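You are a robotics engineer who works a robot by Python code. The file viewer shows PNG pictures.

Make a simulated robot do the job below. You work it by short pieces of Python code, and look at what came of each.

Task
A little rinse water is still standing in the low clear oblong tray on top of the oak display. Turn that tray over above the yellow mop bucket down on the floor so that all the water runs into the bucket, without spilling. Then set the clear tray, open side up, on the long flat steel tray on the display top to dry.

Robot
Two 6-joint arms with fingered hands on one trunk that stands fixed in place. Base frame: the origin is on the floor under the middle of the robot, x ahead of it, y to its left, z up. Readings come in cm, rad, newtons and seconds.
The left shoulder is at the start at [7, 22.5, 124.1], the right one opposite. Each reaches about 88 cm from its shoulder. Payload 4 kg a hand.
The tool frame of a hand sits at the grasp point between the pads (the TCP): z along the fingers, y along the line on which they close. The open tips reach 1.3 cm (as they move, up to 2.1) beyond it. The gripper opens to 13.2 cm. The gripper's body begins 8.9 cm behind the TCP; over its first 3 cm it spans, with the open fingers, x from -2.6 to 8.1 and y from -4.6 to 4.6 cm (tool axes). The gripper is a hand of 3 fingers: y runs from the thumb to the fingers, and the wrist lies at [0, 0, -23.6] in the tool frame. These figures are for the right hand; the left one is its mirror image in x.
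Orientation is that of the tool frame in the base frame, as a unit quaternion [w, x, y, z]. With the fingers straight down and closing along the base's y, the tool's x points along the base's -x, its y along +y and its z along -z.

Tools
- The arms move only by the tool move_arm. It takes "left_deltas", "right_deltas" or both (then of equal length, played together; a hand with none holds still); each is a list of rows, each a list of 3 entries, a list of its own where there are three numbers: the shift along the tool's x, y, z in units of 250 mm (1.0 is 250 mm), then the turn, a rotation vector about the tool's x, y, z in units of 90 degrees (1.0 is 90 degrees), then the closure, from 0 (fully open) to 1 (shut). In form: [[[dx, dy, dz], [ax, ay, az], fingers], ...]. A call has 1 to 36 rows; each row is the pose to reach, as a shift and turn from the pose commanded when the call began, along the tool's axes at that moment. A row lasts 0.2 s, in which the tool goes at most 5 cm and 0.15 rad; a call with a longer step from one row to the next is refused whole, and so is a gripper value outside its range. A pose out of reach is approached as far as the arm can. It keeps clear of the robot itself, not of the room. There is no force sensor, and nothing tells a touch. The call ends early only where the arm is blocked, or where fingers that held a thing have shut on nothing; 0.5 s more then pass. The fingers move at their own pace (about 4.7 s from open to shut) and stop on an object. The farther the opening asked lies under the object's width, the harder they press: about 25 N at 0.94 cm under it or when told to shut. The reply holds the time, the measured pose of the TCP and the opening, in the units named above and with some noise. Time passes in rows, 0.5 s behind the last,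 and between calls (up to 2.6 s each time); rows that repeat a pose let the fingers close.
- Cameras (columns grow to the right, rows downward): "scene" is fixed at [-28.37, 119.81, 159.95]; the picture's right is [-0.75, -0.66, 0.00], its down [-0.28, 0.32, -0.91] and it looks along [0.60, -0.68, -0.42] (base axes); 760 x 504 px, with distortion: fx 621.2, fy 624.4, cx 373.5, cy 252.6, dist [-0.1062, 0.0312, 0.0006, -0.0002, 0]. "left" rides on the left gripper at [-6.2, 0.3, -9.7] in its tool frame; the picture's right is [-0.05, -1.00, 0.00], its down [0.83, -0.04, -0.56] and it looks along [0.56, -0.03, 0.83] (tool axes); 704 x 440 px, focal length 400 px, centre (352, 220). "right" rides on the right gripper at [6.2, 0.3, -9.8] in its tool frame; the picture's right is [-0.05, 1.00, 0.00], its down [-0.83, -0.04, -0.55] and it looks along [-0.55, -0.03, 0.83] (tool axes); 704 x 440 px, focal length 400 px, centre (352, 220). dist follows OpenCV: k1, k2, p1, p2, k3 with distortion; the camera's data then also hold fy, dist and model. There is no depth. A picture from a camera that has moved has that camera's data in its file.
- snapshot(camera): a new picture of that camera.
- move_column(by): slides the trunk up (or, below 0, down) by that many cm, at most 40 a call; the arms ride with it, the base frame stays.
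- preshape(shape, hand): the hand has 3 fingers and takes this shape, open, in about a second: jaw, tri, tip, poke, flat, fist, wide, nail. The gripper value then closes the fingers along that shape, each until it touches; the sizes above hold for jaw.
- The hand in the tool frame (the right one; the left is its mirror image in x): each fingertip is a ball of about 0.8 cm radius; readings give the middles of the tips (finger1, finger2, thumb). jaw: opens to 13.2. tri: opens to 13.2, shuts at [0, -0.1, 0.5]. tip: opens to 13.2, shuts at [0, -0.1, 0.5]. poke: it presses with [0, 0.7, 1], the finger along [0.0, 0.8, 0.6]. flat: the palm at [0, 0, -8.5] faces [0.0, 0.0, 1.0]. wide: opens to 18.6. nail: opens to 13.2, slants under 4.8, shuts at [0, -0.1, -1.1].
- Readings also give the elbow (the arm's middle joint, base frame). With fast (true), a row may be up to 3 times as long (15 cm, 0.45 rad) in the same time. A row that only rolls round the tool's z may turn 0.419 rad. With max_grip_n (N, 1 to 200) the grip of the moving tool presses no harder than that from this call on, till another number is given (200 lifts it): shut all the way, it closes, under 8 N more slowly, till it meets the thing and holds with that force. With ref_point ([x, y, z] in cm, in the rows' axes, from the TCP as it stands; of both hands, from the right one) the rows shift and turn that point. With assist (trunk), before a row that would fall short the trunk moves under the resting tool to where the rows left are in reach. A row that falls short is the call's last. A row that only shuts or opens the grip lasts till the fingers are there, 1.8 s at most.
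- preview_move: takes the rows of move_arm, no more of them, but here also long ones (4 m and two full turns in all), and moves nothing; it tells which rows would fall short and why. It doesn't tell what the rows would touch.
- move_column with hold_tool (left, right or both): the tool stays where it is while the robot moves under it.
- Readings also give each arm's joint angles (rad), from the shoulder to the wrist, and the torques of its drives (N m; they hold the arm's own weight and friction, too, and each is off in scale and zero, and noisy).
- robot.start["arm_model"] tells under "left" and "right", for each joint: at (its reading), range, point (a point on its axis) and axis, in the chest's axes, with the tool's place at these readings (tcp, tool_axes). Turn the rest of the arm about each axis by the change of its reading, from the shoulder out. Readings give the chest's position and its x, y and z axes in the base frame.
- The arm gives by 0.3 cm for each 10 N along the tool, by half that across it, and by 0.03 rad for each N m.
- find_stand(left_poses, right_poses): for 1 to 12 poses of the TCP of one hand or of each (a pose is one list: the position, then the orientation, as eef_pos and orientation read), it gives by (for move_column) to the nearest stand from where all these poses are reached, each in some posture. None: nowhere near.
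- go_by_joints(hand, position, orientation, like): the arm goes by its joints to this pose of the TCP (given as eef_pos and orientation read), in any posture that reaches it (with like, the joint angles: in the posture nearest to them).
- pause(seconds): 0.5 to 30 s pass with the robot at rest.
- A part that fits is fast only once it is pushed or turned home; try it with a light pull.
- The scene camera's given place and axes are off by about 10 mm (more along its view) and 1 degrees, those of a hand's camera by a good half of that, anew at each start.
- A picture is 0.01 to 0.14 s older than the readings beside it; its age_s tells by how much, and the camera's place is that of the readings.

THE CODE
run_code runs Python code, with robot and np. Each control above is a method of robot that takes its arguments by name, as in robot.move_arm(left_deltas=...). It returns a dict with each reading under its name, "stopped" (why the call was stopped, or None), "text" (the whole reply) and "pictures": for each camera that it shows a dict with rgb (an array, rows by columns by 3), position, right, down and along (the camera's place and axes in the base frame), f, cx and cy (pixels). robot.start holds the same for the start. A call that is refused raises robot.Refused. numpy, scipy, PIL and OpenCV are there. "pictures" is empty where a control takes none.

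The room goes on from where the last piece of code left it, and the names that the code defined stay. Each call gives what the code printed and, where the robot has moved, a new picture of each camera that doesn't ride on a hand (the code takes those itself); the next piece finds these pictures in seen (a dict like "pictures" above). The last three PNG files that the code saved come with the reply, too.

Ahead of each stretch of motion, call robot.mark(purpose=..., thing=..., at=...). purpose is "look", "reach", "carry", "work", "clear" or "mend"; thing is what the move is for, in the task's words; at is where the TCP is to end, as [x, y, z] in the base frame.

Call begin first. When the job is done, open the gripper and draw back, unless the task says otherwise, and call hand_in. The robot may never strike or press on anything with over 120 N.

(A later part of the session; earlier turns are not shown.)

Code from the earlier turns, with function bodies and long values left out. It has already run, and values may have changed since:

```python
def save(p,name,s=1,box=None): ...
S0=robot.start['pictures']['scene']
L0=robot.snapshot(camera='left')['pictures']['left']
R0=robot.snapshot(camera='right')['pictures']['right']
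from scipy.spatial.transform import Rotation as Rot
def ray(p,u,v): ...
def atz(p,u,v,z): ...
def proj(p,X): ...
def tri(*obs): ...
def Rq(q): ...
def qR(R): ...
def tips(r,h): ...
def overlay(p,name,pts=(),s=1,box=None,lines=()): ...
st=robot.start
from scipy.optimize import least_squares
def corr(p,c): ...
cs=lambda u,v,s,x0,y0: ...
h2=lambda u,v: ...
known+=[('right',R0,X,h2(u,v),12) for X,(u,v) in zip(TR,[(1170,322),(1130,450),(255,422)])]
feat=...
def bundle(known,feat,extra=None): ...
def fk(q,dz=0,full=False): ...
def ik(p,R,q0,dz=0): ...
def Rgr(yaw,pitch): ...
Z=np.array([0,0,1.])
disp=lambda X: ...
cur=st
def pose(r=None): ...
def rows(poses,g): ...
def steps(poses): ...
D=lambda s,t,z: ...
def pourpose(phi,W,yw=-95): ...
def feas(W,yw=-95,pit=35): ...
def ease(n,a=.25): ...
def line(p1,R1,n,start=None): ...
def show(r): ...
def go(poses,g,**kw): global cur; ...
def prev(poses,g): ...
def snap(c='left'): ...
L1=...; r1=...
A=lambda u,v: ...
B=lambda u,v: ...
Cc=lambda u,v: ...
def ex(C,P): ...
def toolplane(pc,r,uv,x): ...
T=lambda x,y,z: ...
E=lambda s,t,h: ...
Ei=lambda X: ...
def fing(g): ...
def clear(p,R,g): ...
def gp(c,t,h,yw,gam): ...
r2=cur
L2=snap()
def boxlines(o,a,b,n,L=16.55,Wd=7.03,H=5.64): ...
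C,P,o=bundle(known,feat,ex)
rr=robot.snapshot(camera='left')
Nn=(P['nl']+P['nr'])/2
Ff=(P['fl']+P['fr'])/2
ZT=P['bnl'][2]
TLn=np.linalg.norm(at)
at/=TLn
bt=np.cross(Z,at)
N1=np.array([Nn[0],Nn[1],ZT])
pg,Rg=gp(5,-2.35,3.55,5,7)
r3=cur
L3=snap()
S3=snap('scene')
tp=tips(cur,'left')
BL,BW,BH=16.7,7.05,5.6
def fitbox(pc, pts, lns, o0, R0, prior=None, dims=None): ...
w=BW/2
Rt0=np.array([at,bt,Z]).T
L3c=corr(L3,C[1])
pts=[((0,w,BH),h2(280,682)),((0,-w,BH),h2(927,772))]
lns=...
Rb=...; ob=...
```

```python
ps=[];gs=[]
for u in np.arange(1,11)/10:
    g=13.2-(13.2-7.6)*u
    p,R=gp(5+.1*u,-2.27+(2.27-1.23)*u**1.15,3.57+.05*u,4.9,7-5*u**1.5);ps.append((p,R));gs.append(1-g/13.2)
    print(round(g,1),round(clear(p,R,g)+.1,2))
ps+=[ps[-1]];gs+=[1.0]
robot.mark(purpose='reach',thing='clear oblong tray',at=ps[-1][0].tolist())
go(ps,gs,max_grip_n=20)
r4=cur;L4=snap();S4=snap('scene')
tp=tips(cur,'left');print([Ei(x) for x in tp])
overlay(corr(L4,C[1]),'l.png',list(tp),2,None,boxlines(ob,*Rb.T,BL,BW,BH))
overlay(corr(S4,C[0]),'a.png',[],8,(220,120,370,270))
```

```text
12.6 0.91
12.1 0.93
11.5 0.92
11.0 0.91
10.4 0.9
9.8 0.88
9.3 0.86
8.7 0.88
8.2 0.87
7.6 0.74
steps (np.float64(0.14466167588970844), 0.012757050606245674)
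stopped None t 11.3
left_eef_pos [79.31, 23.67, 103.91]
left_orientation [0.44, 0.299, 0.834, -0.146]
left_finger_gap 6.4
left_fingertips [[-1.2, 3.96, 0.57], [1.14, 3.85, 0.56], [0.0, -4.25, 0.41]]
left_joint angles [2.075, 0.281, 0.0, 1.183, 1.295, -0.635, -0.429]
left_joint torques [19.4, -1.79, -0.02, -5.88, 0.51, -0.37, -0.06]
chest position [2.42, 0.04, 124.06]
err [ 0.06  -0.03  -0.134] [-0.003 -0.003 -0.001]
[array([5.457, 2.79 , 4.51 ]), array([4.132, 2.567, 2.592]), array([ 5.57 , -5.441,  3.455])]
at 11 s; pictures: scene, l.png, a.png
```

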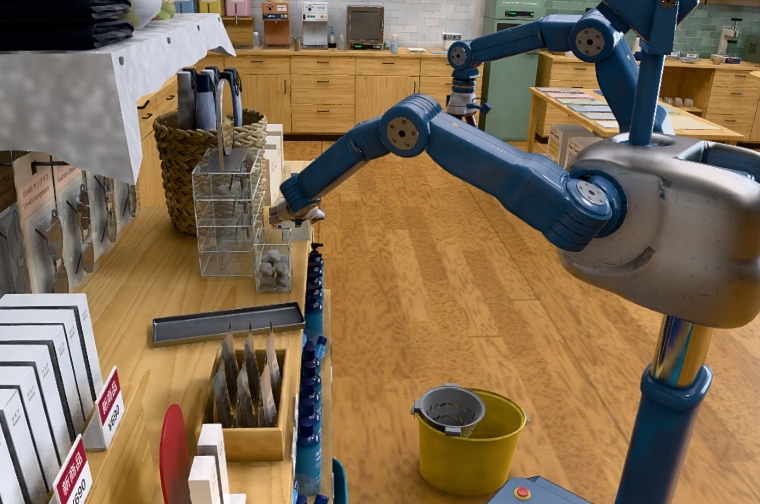

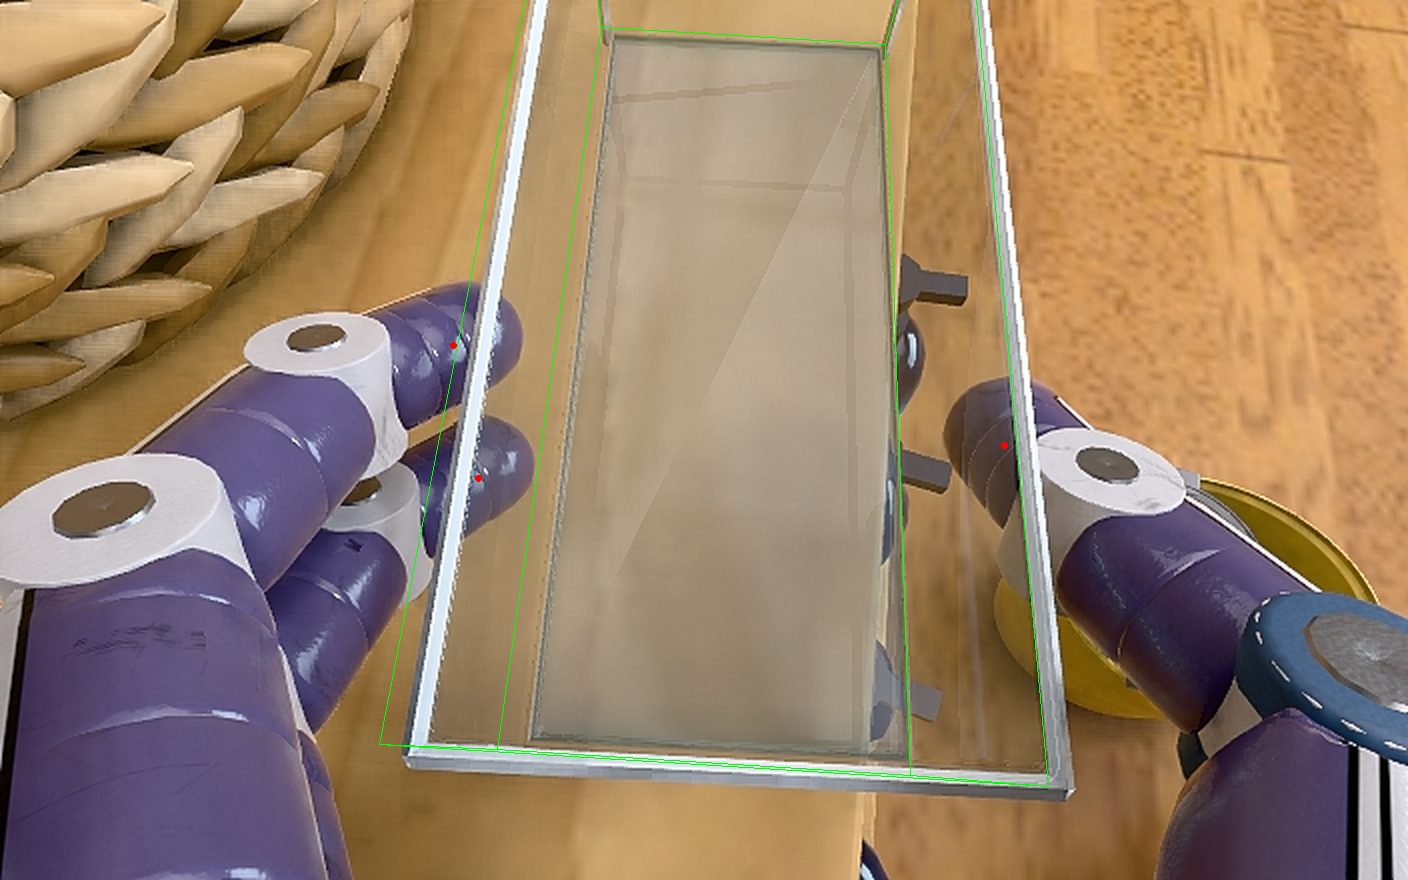

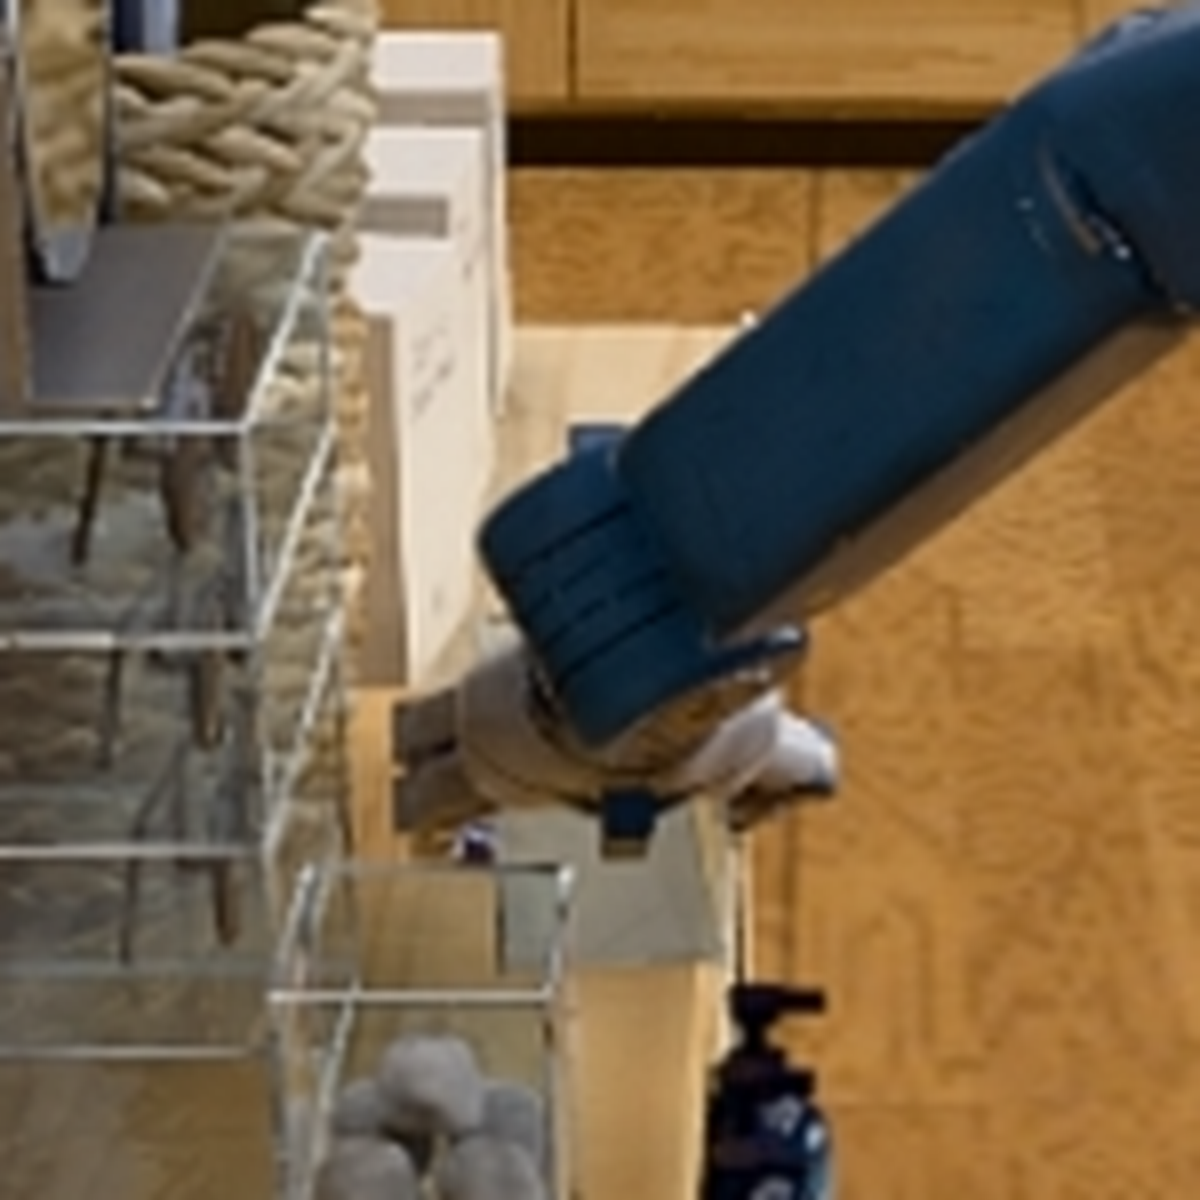

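```python
L4c=corr(L4,C[1])
pts=[((0,w,BH),h2(404,755)),((0,-w,BH),h2(1075,788))]
lns=[((0,w,BH),(BL,w,BH),h2(529,0)),((0,-w,BH),(BL,-w,BH),h2(989,0)),((BL,w,0),(BL,w,BH),h2(598,15)),((BL,-w,0),(BL,-w,BH),h2(902,25))]
ob4,Rb4=fitbox(L4c,pts,lns,ob,Rb,[9,9,.1,.005,.005,9]);print(Ei(ob4),np.degrees(Rot.from_matrix(Rt0.T@Rb4).as_rotvec()))
p4,R4=pose(r4);oT=R4.T@(ob4-p4);RT=R4.T@Rb4;print(oT,RT)
tg=p4+Z*4-bt*1.0
robot.mark(purpose='carry',thing='clear oblong tray',at=tg.tolist())
go(line(tg,R4,5),1)
r5=cur;L5=snap();p,R=pose()
overlay(corr(L5,C[1]),'l.png',[],2,None,boxlines(p+R@oT,*(R@RT).T,BL,BW,BH))
```

```text
res [-0.7 -0.1  0.5  0.4 -1.7  0.7 -2.4  3.6 -0.  -0.   0.4 -0.4 -0.9  0. ]
[ 0.494 -1.893  0.055] [-0.101 -0.283  5.456]
[ 5.507 -0.221 -1.421] [[-0.574  0.008 -0.819]
 [-0.018  1.     0.022]
 [ 0.818  0.027 -0.574]]
steps (np.float64(1.007712851653089), 1.2172955774620274e-16)
stopped None t 12.8
left_eef_pos [78.66, 22.84, 107.92]
left_orientation [0.439, 0.3, 0.834, -0.145]
left_finger_gap 6.34
left_fingertips [[-1.2, 3.96, 0.57], [1.14, 3.85, 0.56], [0.0, -4.25, 0.41]]
left_joint angles [2.183, 0.276, 0.0, 1.251, 1.229, -0.618, -0.353]
left_joint torques [19.36, -1.37, -0.11, -6.17, 0.53, -0.46, -0.07]
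chest position [2.44, 0.03, 124.06]
err [ 0.061 -0.127  0.01 ] [ 0.003  0.001 -0.001]
at 13 s; pictures: scene, l.png
```

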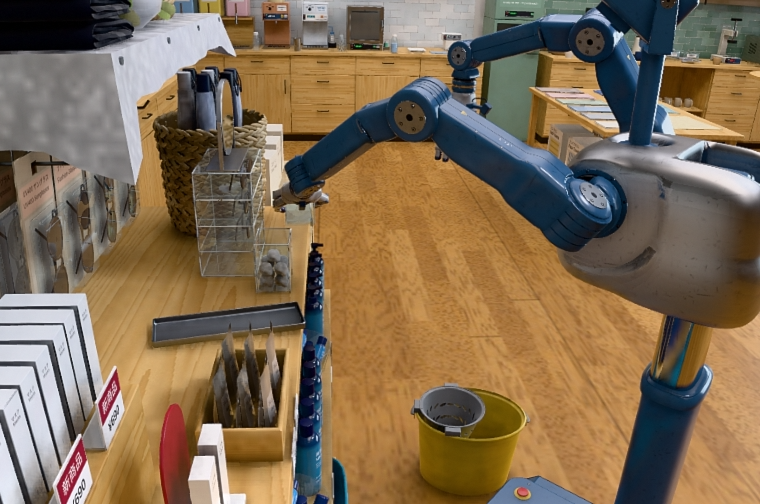

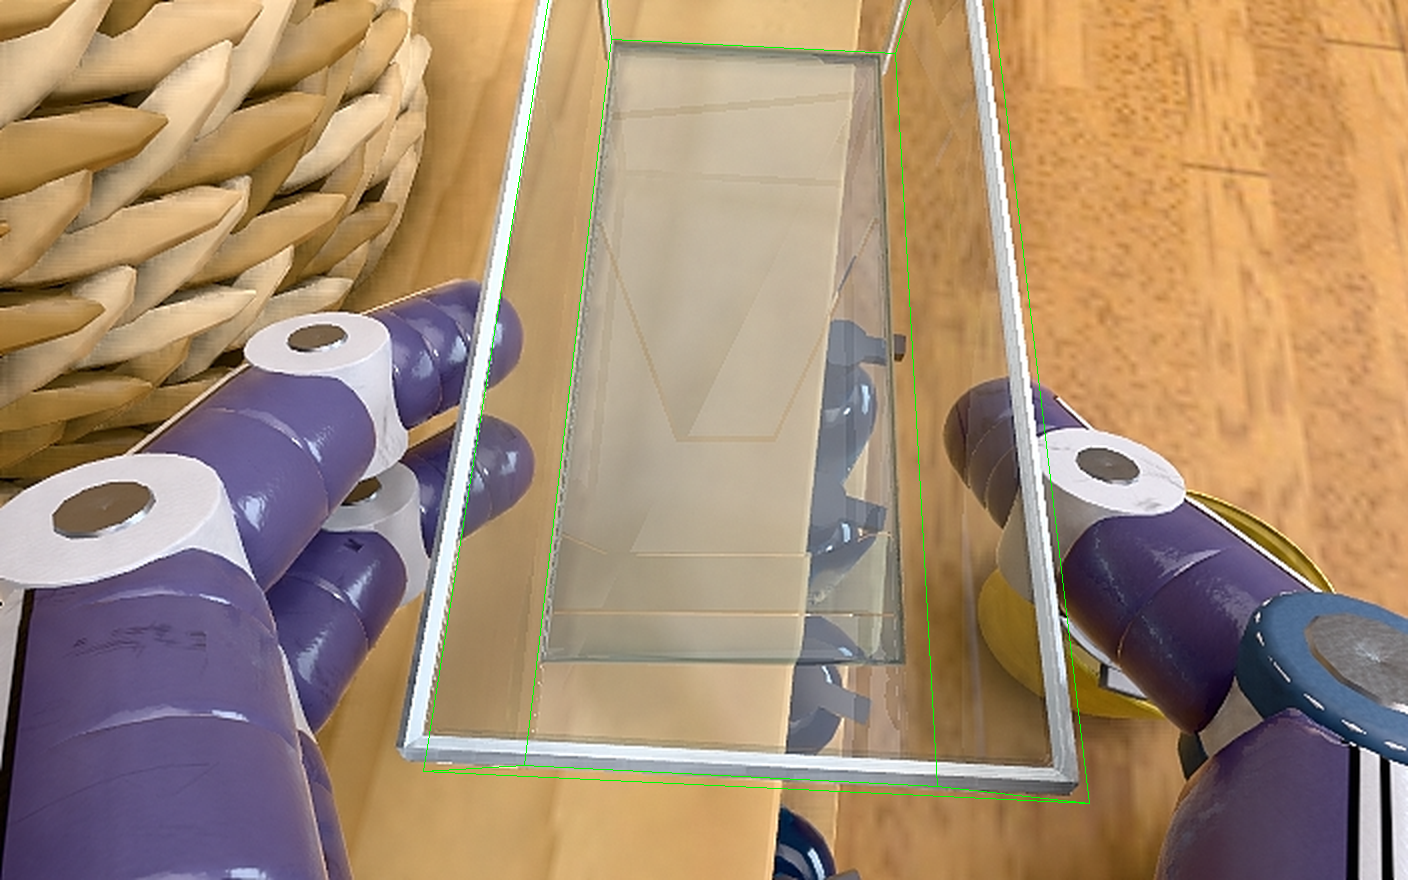

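```python
L5b=snap();save(L5b,'l.png',2)
def camB(p): 
    U,_,Vt=np.linalg.svd(np.array([p['right'],p['down'],p['along']]).T);return U@Vt
for r_,l_ in [(st,L0),(r1,L1),(r2,L2),(r3,L3),(r4,L4),(r5,L5),(r5,L5b)]:
    p,R=pose(r_);print(R.T@(l_['position']-p),(R.T@camB(l_)).T.ravel())
# bucket outline
Sc=corr(S0,C[0]);Lc=corr(L0,C[1]);Rc=corr(R0,C[2]);L1c=corr(L1,C[1])
zc=P['clipA'][2]
def fitell(Q):
    Q=np.array(Q)[:,:2]
    def res(x):
        c,s=np.cos(x[4]),np.sin(x[4]);d=Q-x[:2];u=d@[c,s];v=d@[-s,c];return (np.hypot(u/x[2],v/x[3])-1)*15
    s=least_squares(res,[54,-30,18,14,.6]);return s.x,s.fun.round(1)
for zb in (zc-1,zc-1.5,zc-2,zc-2.5):
    Q=[atz(Sc,*cs(*uv,8,400,370),zb) for uv in [(140,360),(250,468),(600,558),(850,528),(950,475),(1003,390),(900,250),(750,185),(600,150)]]
    Q+=[atz(Lc,*h2(*uv),zb) for uv in [(1196,5),(1213,55),(1250,93),(1305,108),(1360,90),(1400,52)]]
    Q+=[atz(Rc,*h2(*uv),zb) for uv in [(413,2),(440,50),(478,90)]]
    print(zb,*fitell(Q))
Qw=[atz(Sc,*cs(*uv,8,400,370),zc) for uv in [(160,280),(250,165),(420,125),(600,190),(682,310),(620,410),(450,460),(250,405)]]
Qw+=[atz(Lc,*h2(*uv),zc) for uv in [(1250,3),(1287,12),(1325,3)]]+[atz(Rc,*h2(*uv),zc) for uv in [(476,20),(575,137),(672,30)]]
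print(*fitell(Qw))
```

```text
[-6.217  0.209 -9.585] [-0.052 -0.999  0.001  0.83  -0.044 -0.555  0.555 -0.028  0.832]
[-6.175  0.507 -9.712] [-0.05  -0.999  0.     0.831 -0.042 -0.555  0.555 -0.028  0.832]
[-6.277  0.23  -9.634] [-0.052 -0.999 -0.001  0.83  -0.043 -0.556  0.555 -0.03   0.831]
[-6.098  0.39  -9.478] [-0.055 -0.999 -0.002  0.832 -0.044 -0.553  0.552 -0.032  0.833]
[-6.195  0.189 -9.644] [-0.052 -0.999  0.001  0.83  -0.044 -0.557  0.556 -0.029  0.831]
[-6.386  0.386 -9.64 ] [-0.051 -0.999 -0.     0.832 -0.043 -0.553  0.552 -0.029  0.833]
[-6.386  0.386 -9.64 ] [-0.051 -0.999 -0.     0.832 -0.043 -0.553  0.552 -0.029  0.833]
27.57577081582993 [ 55.044 -29.37   18.841  13.59    0.573] [-0.5  0.6  1.1  0.7  0.4  0.3 -0.3 -0.9 -1.1 -0.8 -0.8 -1.  -0.5  0.2
  0.4  0.6  0.7  0.3]
27.07577081582993 [ 54.967 -29.813  18.75   13.529   0.596] [-0.4  0.5  0.9  0.6  0.3  0.2 -0.3 -0.7 -0.7 -0.6 -0.6 -0.8 -0.4  0.2
  0.4  0.4  0.6  0.2]
26.57577081582993 [ 54.918 -30.249  18.687  13.48    0.616] [-0.3  0.3  0.7  0.4  0.2  0.1 -0.2 -0.5 -0.3 -0.5 -0.4 -0.6 -0.3  0.2
  0.3  0.1  0.4  0.2]
26.07577081582993 [ 54.893 -30.68   18.646  13.444   0.634] [-0.2  0.2  0.4  0.2  0.   0.1 -0.2 -0.2  0.1 -0.3 -0.2 -0.3 -0.1  0.2
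  0.2 -0.2  0.2  0.1]
[ 59.677 -26.702  10.908  11.193   3.046] [-0.1 -0.6  0.4 -0.3  0.1 -0.1  0.1 -0.1 -0.4  0.1  0.4 -0.2  0.5  0.3]
at 13 s; pictures: l.png
```

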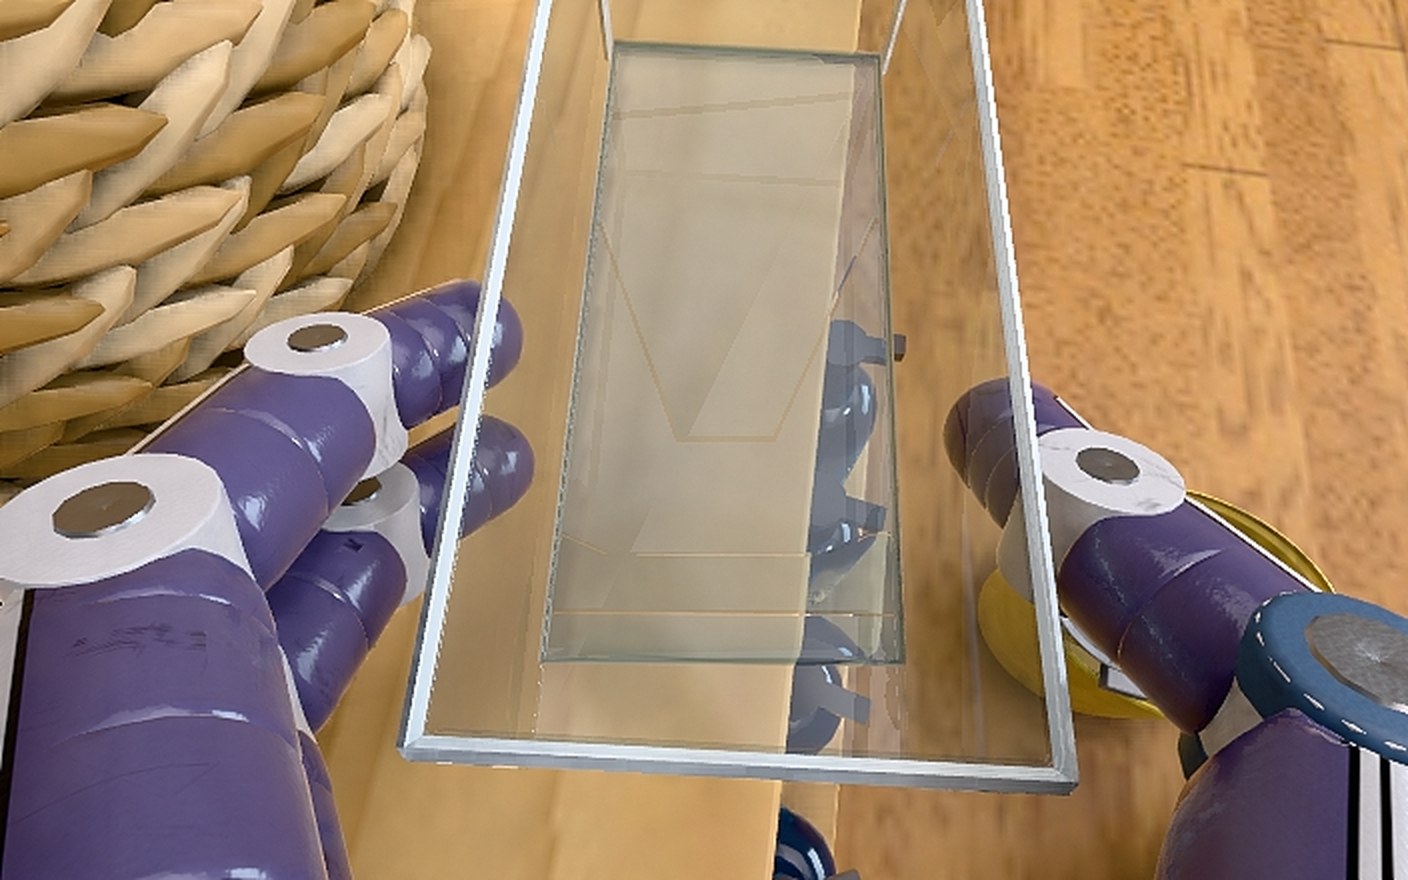

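```python
# fixed camera-in-tool transform (nominal), and the tray in the tool frame from the picture alone
cB=np.array([[-0.052,-0.999,0],[0.831,-0.043,-0.555],[0.554,-0.029,0.832]]).T;U,_,Vt=np.linalg.svd(cB);cB=U@Vt;cP=np.array([-6.22,0.32,-9.66])
def toolcam(l):
    q=dict(l);q['position']=cP;q['right'],q['down'],q['along']=cB.T;return corr(q,C[1])
pts=[((0,w,BH),h2(398,747)),((0,-w,BH),h2(1079,781))]
lns=[((0,w,BH),(BL,w,BH),h2(536,0)),((0,-w,BH),(BL,-w,BH),h2(982,0)),((BL,w,0),(BL,w,BH),h2(598,15)),((BL,-w,0),(BL,-w,BH),h2(904,25))]
oT5,RT5=fitbox(toolcam(L5),pts,lns,oT,RT);print(oT5,RT5)
pts=[((0,w,BH),h2(404,755)),((0,-w,BH),h2(1075,788))]
lns=[((0,w,BH),(BL,w,BH),h2(529,0)),((0,-w,BH),(BL,-w,BH),h2(989,0)),((BL,w,0),(BL,w,BH),h2(598,15)),((BL,-w,0),(BL,-w,BH),h2(900,25))]
oT4,RT4=fitbox(toolcam(L4),pts,lns,oT,RT);print(oT4,RT4,np.degrees(Rot.from_matrix(RT4.T@RT5).as_rotvec()))
RTn=RT@Rot.from_rotvec([0,np.radians(1.5),0]).as_matrix();oTn=oT5
LIP=oTn+RTn@np.array([BL-.1,w-.1,BH]);print('lip',LIP)
Rz=lambda a:Rot.from_euler('z',a,degrees=True).as_matrix()
def bez(Ps,u):
    Ps=[np.array(x,float) for x in Ps]
    while len(Ps)>1: Ps=[a+(b-a)*u for a,b in zip(Ps,Ps[1:])]
    return Ps[0]
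p0,R0_=pose();W0=p0-23.6*R0_[:,2];Wp=np.array([51.8,0.7,84.2])
y0=np.degrees(np.arctan2((R0_@RTn)[1,0],(R0_@RTn)[0,0]));y1=-108
dR=Rot.from_matrix((Rz(y0)@RTn.T).T@R0_).as_rotvec()
carry=[]
for u in ease(26,.3):
    Wu=bez([W0,W0-bt*15+Z*1,[55,11,104],Wp],u)
    R=Rz(bez([y0,y0-5,y1+15,y1],u))@RTn.T@Rot.from_rotvec(dR*(1-u)).as_matrix()
    carry.append((Wu+23.6*R[:,2],R))
q=np.array(cur['left_joint angles'])
for p,R in carry:
    q,e=ik(p,R,q);print(p.round(1),Ei(p).round(1),Ei(p+R@LIP).round(1),q.round(2),round(e,2))
prev(carry,1)
```

```text
res [-0.2 -0.1  0.3  0.5 -0.3  0.5 -3.1  3.1]
[ 5.411 -0.125 -1.578] [[-0.55   0.018 -0.835]
 [-0.02   0.999  0.035]
 [ 0.835  0.036 -0.549]]
res [-0.4  0.2  0.2  0.1 -0.5  0.4 -2.6  2.7]
[ 5.457 -0.13  -1.365] [[-0.582  0.015 -0.813]
 [-0.016  0.999  0.03 ]
 [ 0.813  0.031 -0.582]] [-0.312  2.259 -0.147]
lip [-8.406  3.116  9.251]
[ 78.5  22.7 107.9] [ 4.9 -2.6  7.8] [16.9  1.9  9.5] [ 2.18  0.27  0.    1.26  1.23 -0.62 -0.36] 0.0
[ 78.   22.1 108. ] [ 4.9 -3.3  7.8] [16.9  1.1  9.5] [ 2.2   0.27  0.    1.29  1.26 -0.61 -0.39] 0.0
[ 77.2  21.2 108. ] [ 5.  -4.5  7.8] [17.  -0.3  9.5] [ 2.22  0.26  0.    1.34  1.29 -0.6  -0.43] 0.0
[ 76.1  19.9 107.9] [ 5.2 -6.2  7.7] [17.3 -2.1  9.4] [ 2.25  0.24  0.    1.4   1.34 -0.6  -0.49] 0.0
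[ 74.8  18.3 107.6] [ 5.4 -8.3  7.4] [17.6 -4.5  9.1] [ 2.27  0.22  0.    1.46  1.41 -0.6  -0.56] 0.0
[ 73.4  16.3 107.1] [  5.8 -10.7   6.9] [18.2 -7.4  8.7] [ 2.28  0.19  0.    1.52  1.47 -0.61 -0.64] 0.0
[ 71.8  14.  106.3] [  6.4 -13.4   6.2] [ 18.8 -10.6   7.9] [ 2.29  0.16  0.    1.57  1.54 -0.64 -0.71] 0.0
[ 70.2  11.6 105.3] [  6.9 -16.2   5.2] [ 19.5 -14.1   6.9] [ 2.29  0.11  0.    1.62  1.6  -0.67 -0.78] 0.0
[ 68.6   9.2 104.1] [  7.6 -19.    4. ] [ 20.3 -17.7   5.7] [ 2.27  0.06  0.    1.65  1.65 -0.72 -0.85] 0.0
[ 67.    6.7 102.7] [  8.2 -21.9   2.5] [ 20.9 -21.4   4.3] [ 2.25  0.01  0.    1.67  1.69 -0.76 -0.9 ] 0.0
[ 65.4   4.2 101.1] [  8.8 -24.8   0.9] [ 21.5 -25.2   2.7] [ 2.22 -0.04  0.    1.68  1.72 -0.81 -0.95] 0.0
[63.7  1.8 99.3] [  9.3 -27.7  -0.9] [ 22.  -29.    0.9] [ 2.18 -0.1   0.    1.67  1.74 -0.85 -1.  ] 0.0
[62.  -0.5 97.3] [  9.8 -30.6  -2.8] [ 22.3 -32.8  -1. ] [ 2.13 -0.15  0.    1.66  1.76 -0.89 -1.04] 0.0
[60.3 -2.8 95.2] [ 10.2 -33.4  -4.9] [ 22.5 -36.5  -3.1] [ 2.08 -0.2   0.    1.63  1.76 -0.92 -1.07] 0.0
[58.6 -4.9 93. ] [ 10.5 -36.1  -7.2] [ 22.6 -40.1  -5.3] [ 2.02 -0.24  0.    1.6   1.75 -0.95 -1.1 ] 0.0
[56.9 -6.9 90.6] [ 10.8 -38.7  -9.5] [ 22.5 -43.6  -7.7] [ 1.95 -0.28  0.    1.55  1.74 -0.96 -1.13] 0.0
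[55.2 -8.8 88.1] [ 10.9 -41.2 -12. ] [ 22.3 -47.  -10.1] [ 1.88 -0.32  0.    1.49  1.71 -0.97 -1.15] 0.0
[ 53.6 -10.6  85.6] [ 11.1 -43.6 -14.6] [ 22.  -50.2 -12.7] [ 1.8  -0.34  0.    1.41  1.67 -0.97 -1.16] 0.0
[ 52.1 -12.2  82.9] [ 11.1 -45.9 -17.2] [ 21.6 -53.2 -15.3] [ 1.71 -0.36  0.    1.32  1.62 -0.96 -1.15] 0.0
[ 50.6 -13.7  80.3] [ 11.2 -48.  -19.9] [ 21.2 -55.9 -18. ] [ 1.62 -0.37  0.    1.22  1.56 -0.95 -1.14] 0.0
[ 49.3 -15.   77.8] [ 11.2 -49.8 -22.4] [ 20.8 -58.2 -20.4] [ 1.52 -0.38  0.    1.11  1.49 -0.93 -1.11] 0.0
[ 48.3 -16.1  75.5] [ 11.2 -51.3 -24.6] [ 20.4 -60.1 -22.7] [ 1.43 -0.38  0.    1.    1.42 -0.92 -1.08] 0.0
[ 47.4 -17.   73.7] [ 11.3 -52.6 -26.4] [ 20.2 -61.6 -24.5] [ 1.35 -0.38  0.    0.89  1.35 -0.92 -1.03] 0.0
[ 46.8 -17.7  72.3] [ 11.3 -53.4 -27.8] [ 20.  -62.7 -25.9] [ 1.28 -0.38  0.    0.8   1.28 -0.91 -0.99] 0.0
[ 46.4 -18.1  71.5] [ 11.3 -54.  -28.7] [ 19.9 -63.3 -26.7] [ 1.23 -0.38  0.    0.73  1.24 -0.92 -0.96] 0.0
[ 46.3 -18.2  71.2] [ 11.3 -54.2 -29. ] [ 19.9 -63.6 -27. ] [ 1.21 -0.38  0.    0.71  1.23 -0.92 -0.95] 0.0
(np.float64(3.53904307193876), 0.0755705853029388) every row is in reach
left fingertips at the last pose, as now bent (base frame): [[50.2, -20.6, 71.8], [50.5, -19.3, 69.8], [42.6, -17.5, 70.7]]
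at 13 s; pictures: scene
```

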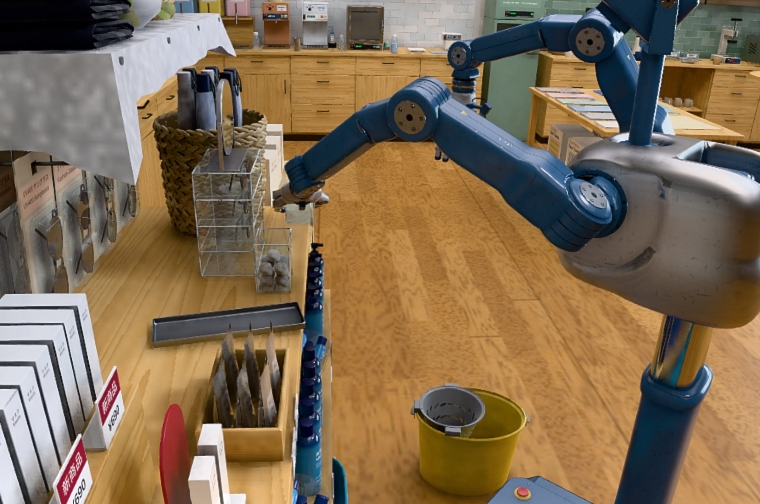

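```python
robot.mark(purpose='carry',thing='clear oblong tray',at=(carry[-1][0]-Z*35).tolist())
go(carry,1,max_grip_n=25)
r6=cur;L6=snap();S6=snap('scene')
overlay(toolcam(L6),'l.png',[],2,None,boxlines(oT5,*RT5.T,BL,BW,BH))
```

```text
steps (np.float64(3.53904307193876), 0.0755705853029388)
stopped None t 18.4
left_eef_pos [46.6, -18.24, 70.88]
left_orientation [0.291, 0.71, 0.519, -0.376]
left_finger_gap 6.34
left_fingertips [[-1.2, 3.89, 0.54], [1.14, 3.85, 0.56], [-0.03, -4.11, 0.46]]
left_joint angles [1.185, -0.377, 0.0, 0.656, 1.203, -0.929, -0.923]
left_joint torques [16.1, -2.68, -0.16, -4.35, 0.58, -0.78, -0.07]
chest position [2.42, 0.01, 124.06]
err [ 0.274 -0.045 -0.283] [-0.006 -0.    -0.   ]
at 18 s; pictures: scene, l.png
```

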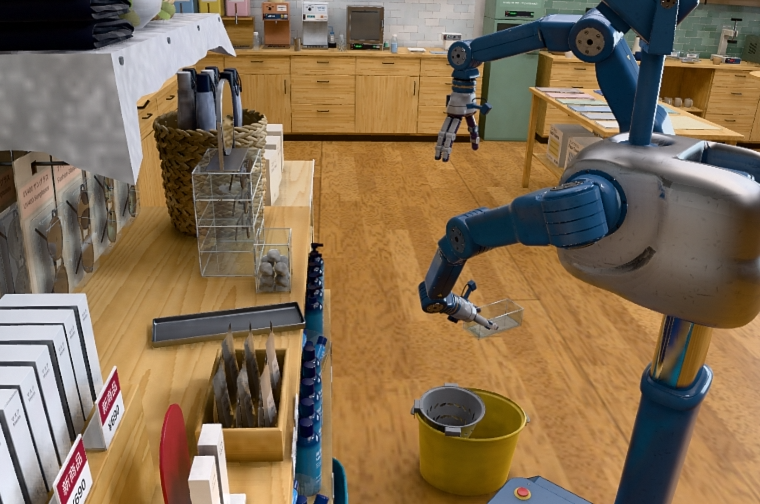

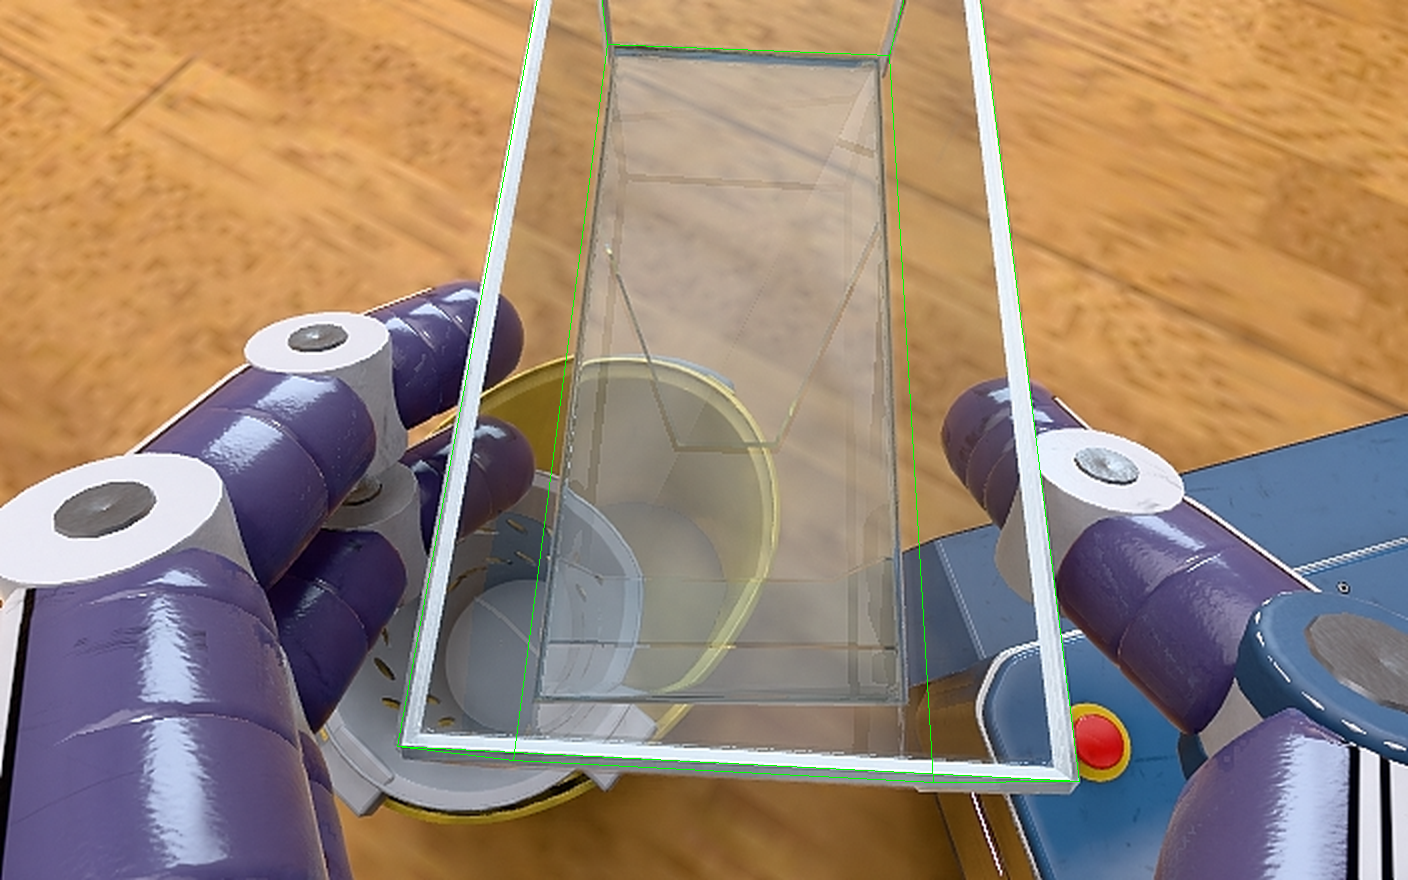

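```python
def ell(x,z):
    t=np.linspace(0,2*np.pi,60);c,s=np.cos(x[4]),np.sin(x[4])
    Q=[np.array([x[0]+x[2]*np.cos(a)*c-x[3]*np.sin(a)*s,x[1]+x[2]*np.cos(a)*s+x[3]*np.sin(a)*c,z]) for a in t];return list(zip(Q,Q[1:]))
EB=[54.89,-30.7,18.65,13.44,.634];EW=[59.68,-26.7,11.05,11.05,0]
overlay(corr(L6,C[1]),'l.png',[],4,(130,150,450,440),ell(EB,26.1)+ell(EW,28.6))
p,R=pose()
overlay(corr(S6,C[0]),'a.png',list(tips(cur,'left')),6,(400,260,570,500),ell(EB,26.1)+ell(EW,28.6)+boxlines(p+R@oT5,*(R@RT5).T,BL,BW,BH))
```

```text
at 18 s; pictures: l.png, a.png
```

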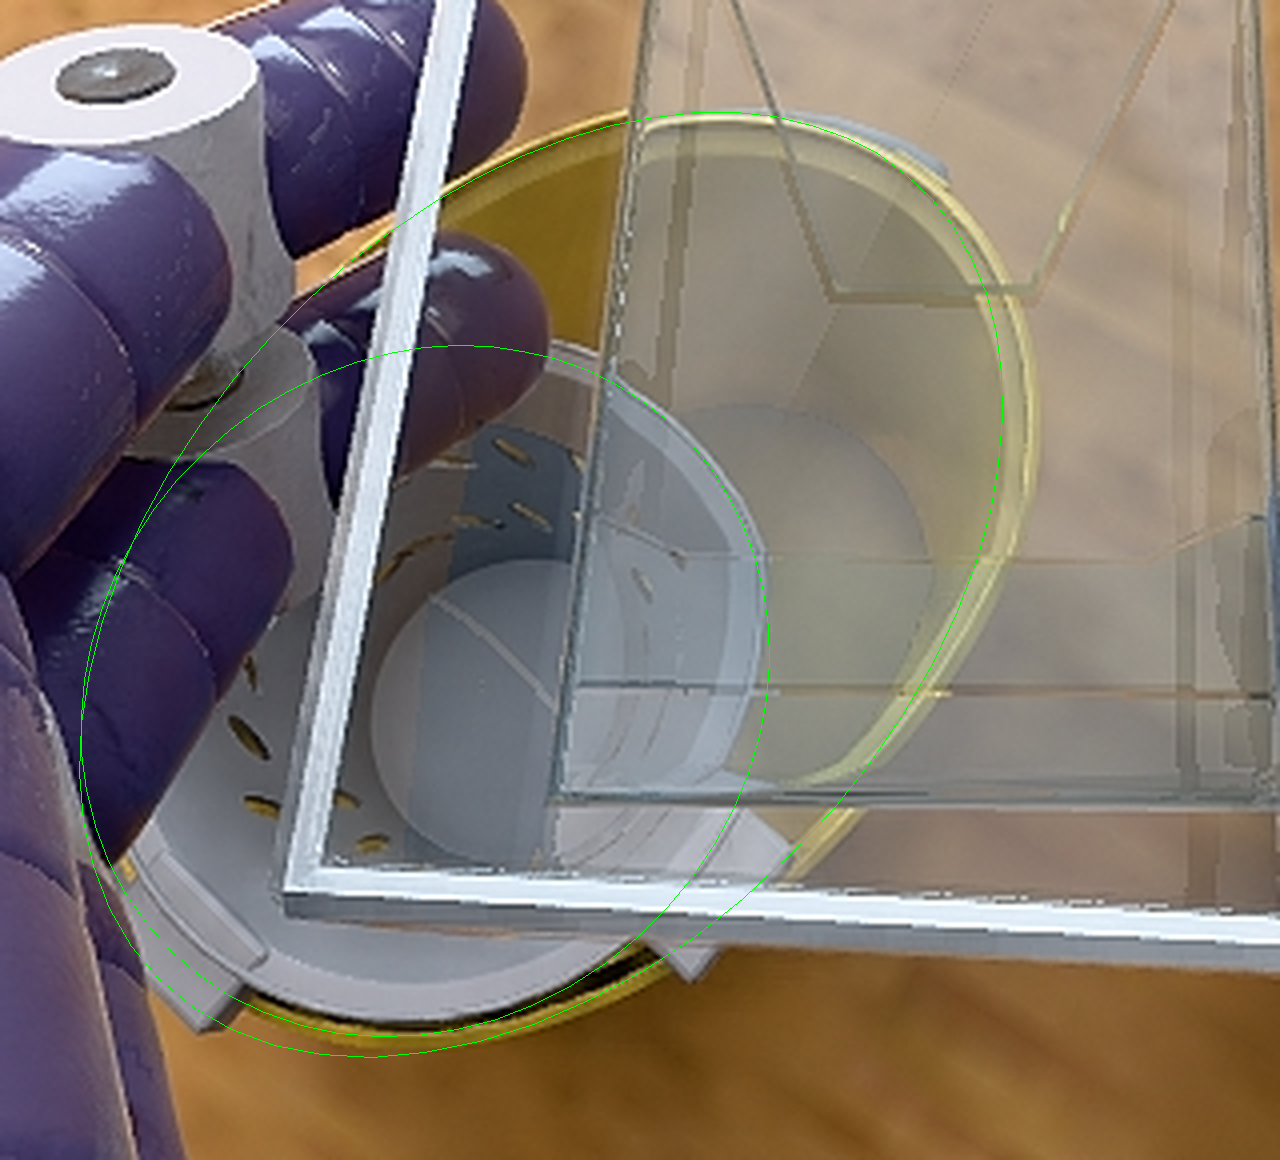

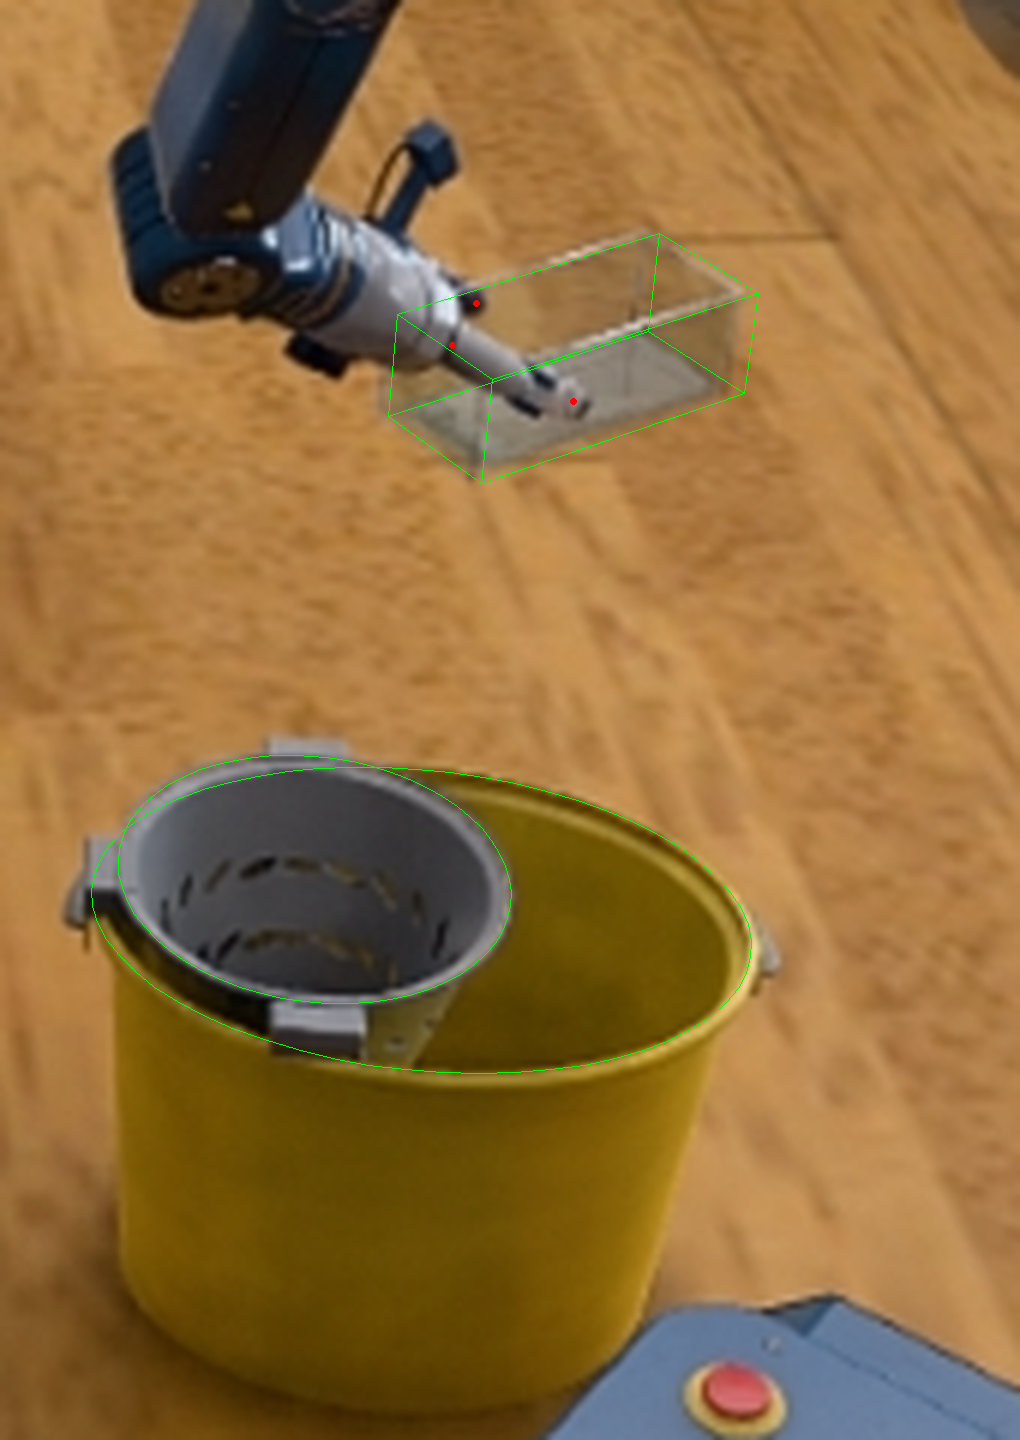

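```python
robot.mark(purpose='carry',thing='clear oblong tray',at=(pose()[0]-Z*34.5).tolist())
cur=robot.move_column(by=-34.5);show(cur);print(cur['chest axes'],cur['right_eef_pos'])
r7=cur;L7=snap();S7=snap('scene')
overlay(corr(L7,C[1]),'l.png',[[44,-30,26.1]],2,None,ell(EB,26.1)+ell(EW,28.6))
p,R=pose();print('wrist',p-23.6*R[:,2],'lip',p+R@LIP)
overlay(corr(S7,C[0]),'a.png',list(tips(cur,'left')),7,(390,320,570,500),boxlines(p+R@oT5,*(R@RT5).T,BL,BW,BH))
```

```text
stopped None t 23.3
left_eef_pos [46.61, -18.26, 36.36]
left_orientation [0.289, 0.71, 0.52, -0.377]
left_finger_gap 6.34
left_fingertips [[-1.2, 3.89, 0.54], [1.14, 3.85, 0.56], [-0.03, -4.11, 0.46]]
left_joint angles [1.157, -0.37, 0.0, 0.586, 1.155, -0.946, -0.867]
left_joint torques [15.28, -2.73, -0.18, -4.99, 0.46, -0.76, -0.02]
chest position [1.6, -0.0, 89.61]
[[0.9998, 0.0, -0.0193], [0.0, 1.0, 0.0002], [0.0193, -0.0002, 0.9998]] [55.2, -10.93, 85.39]
wrist [52.15   0.675 49.311] lip [ 45.946 -30.967  38.366]
at 23 s; pictures: scene, l.png, a.png
```

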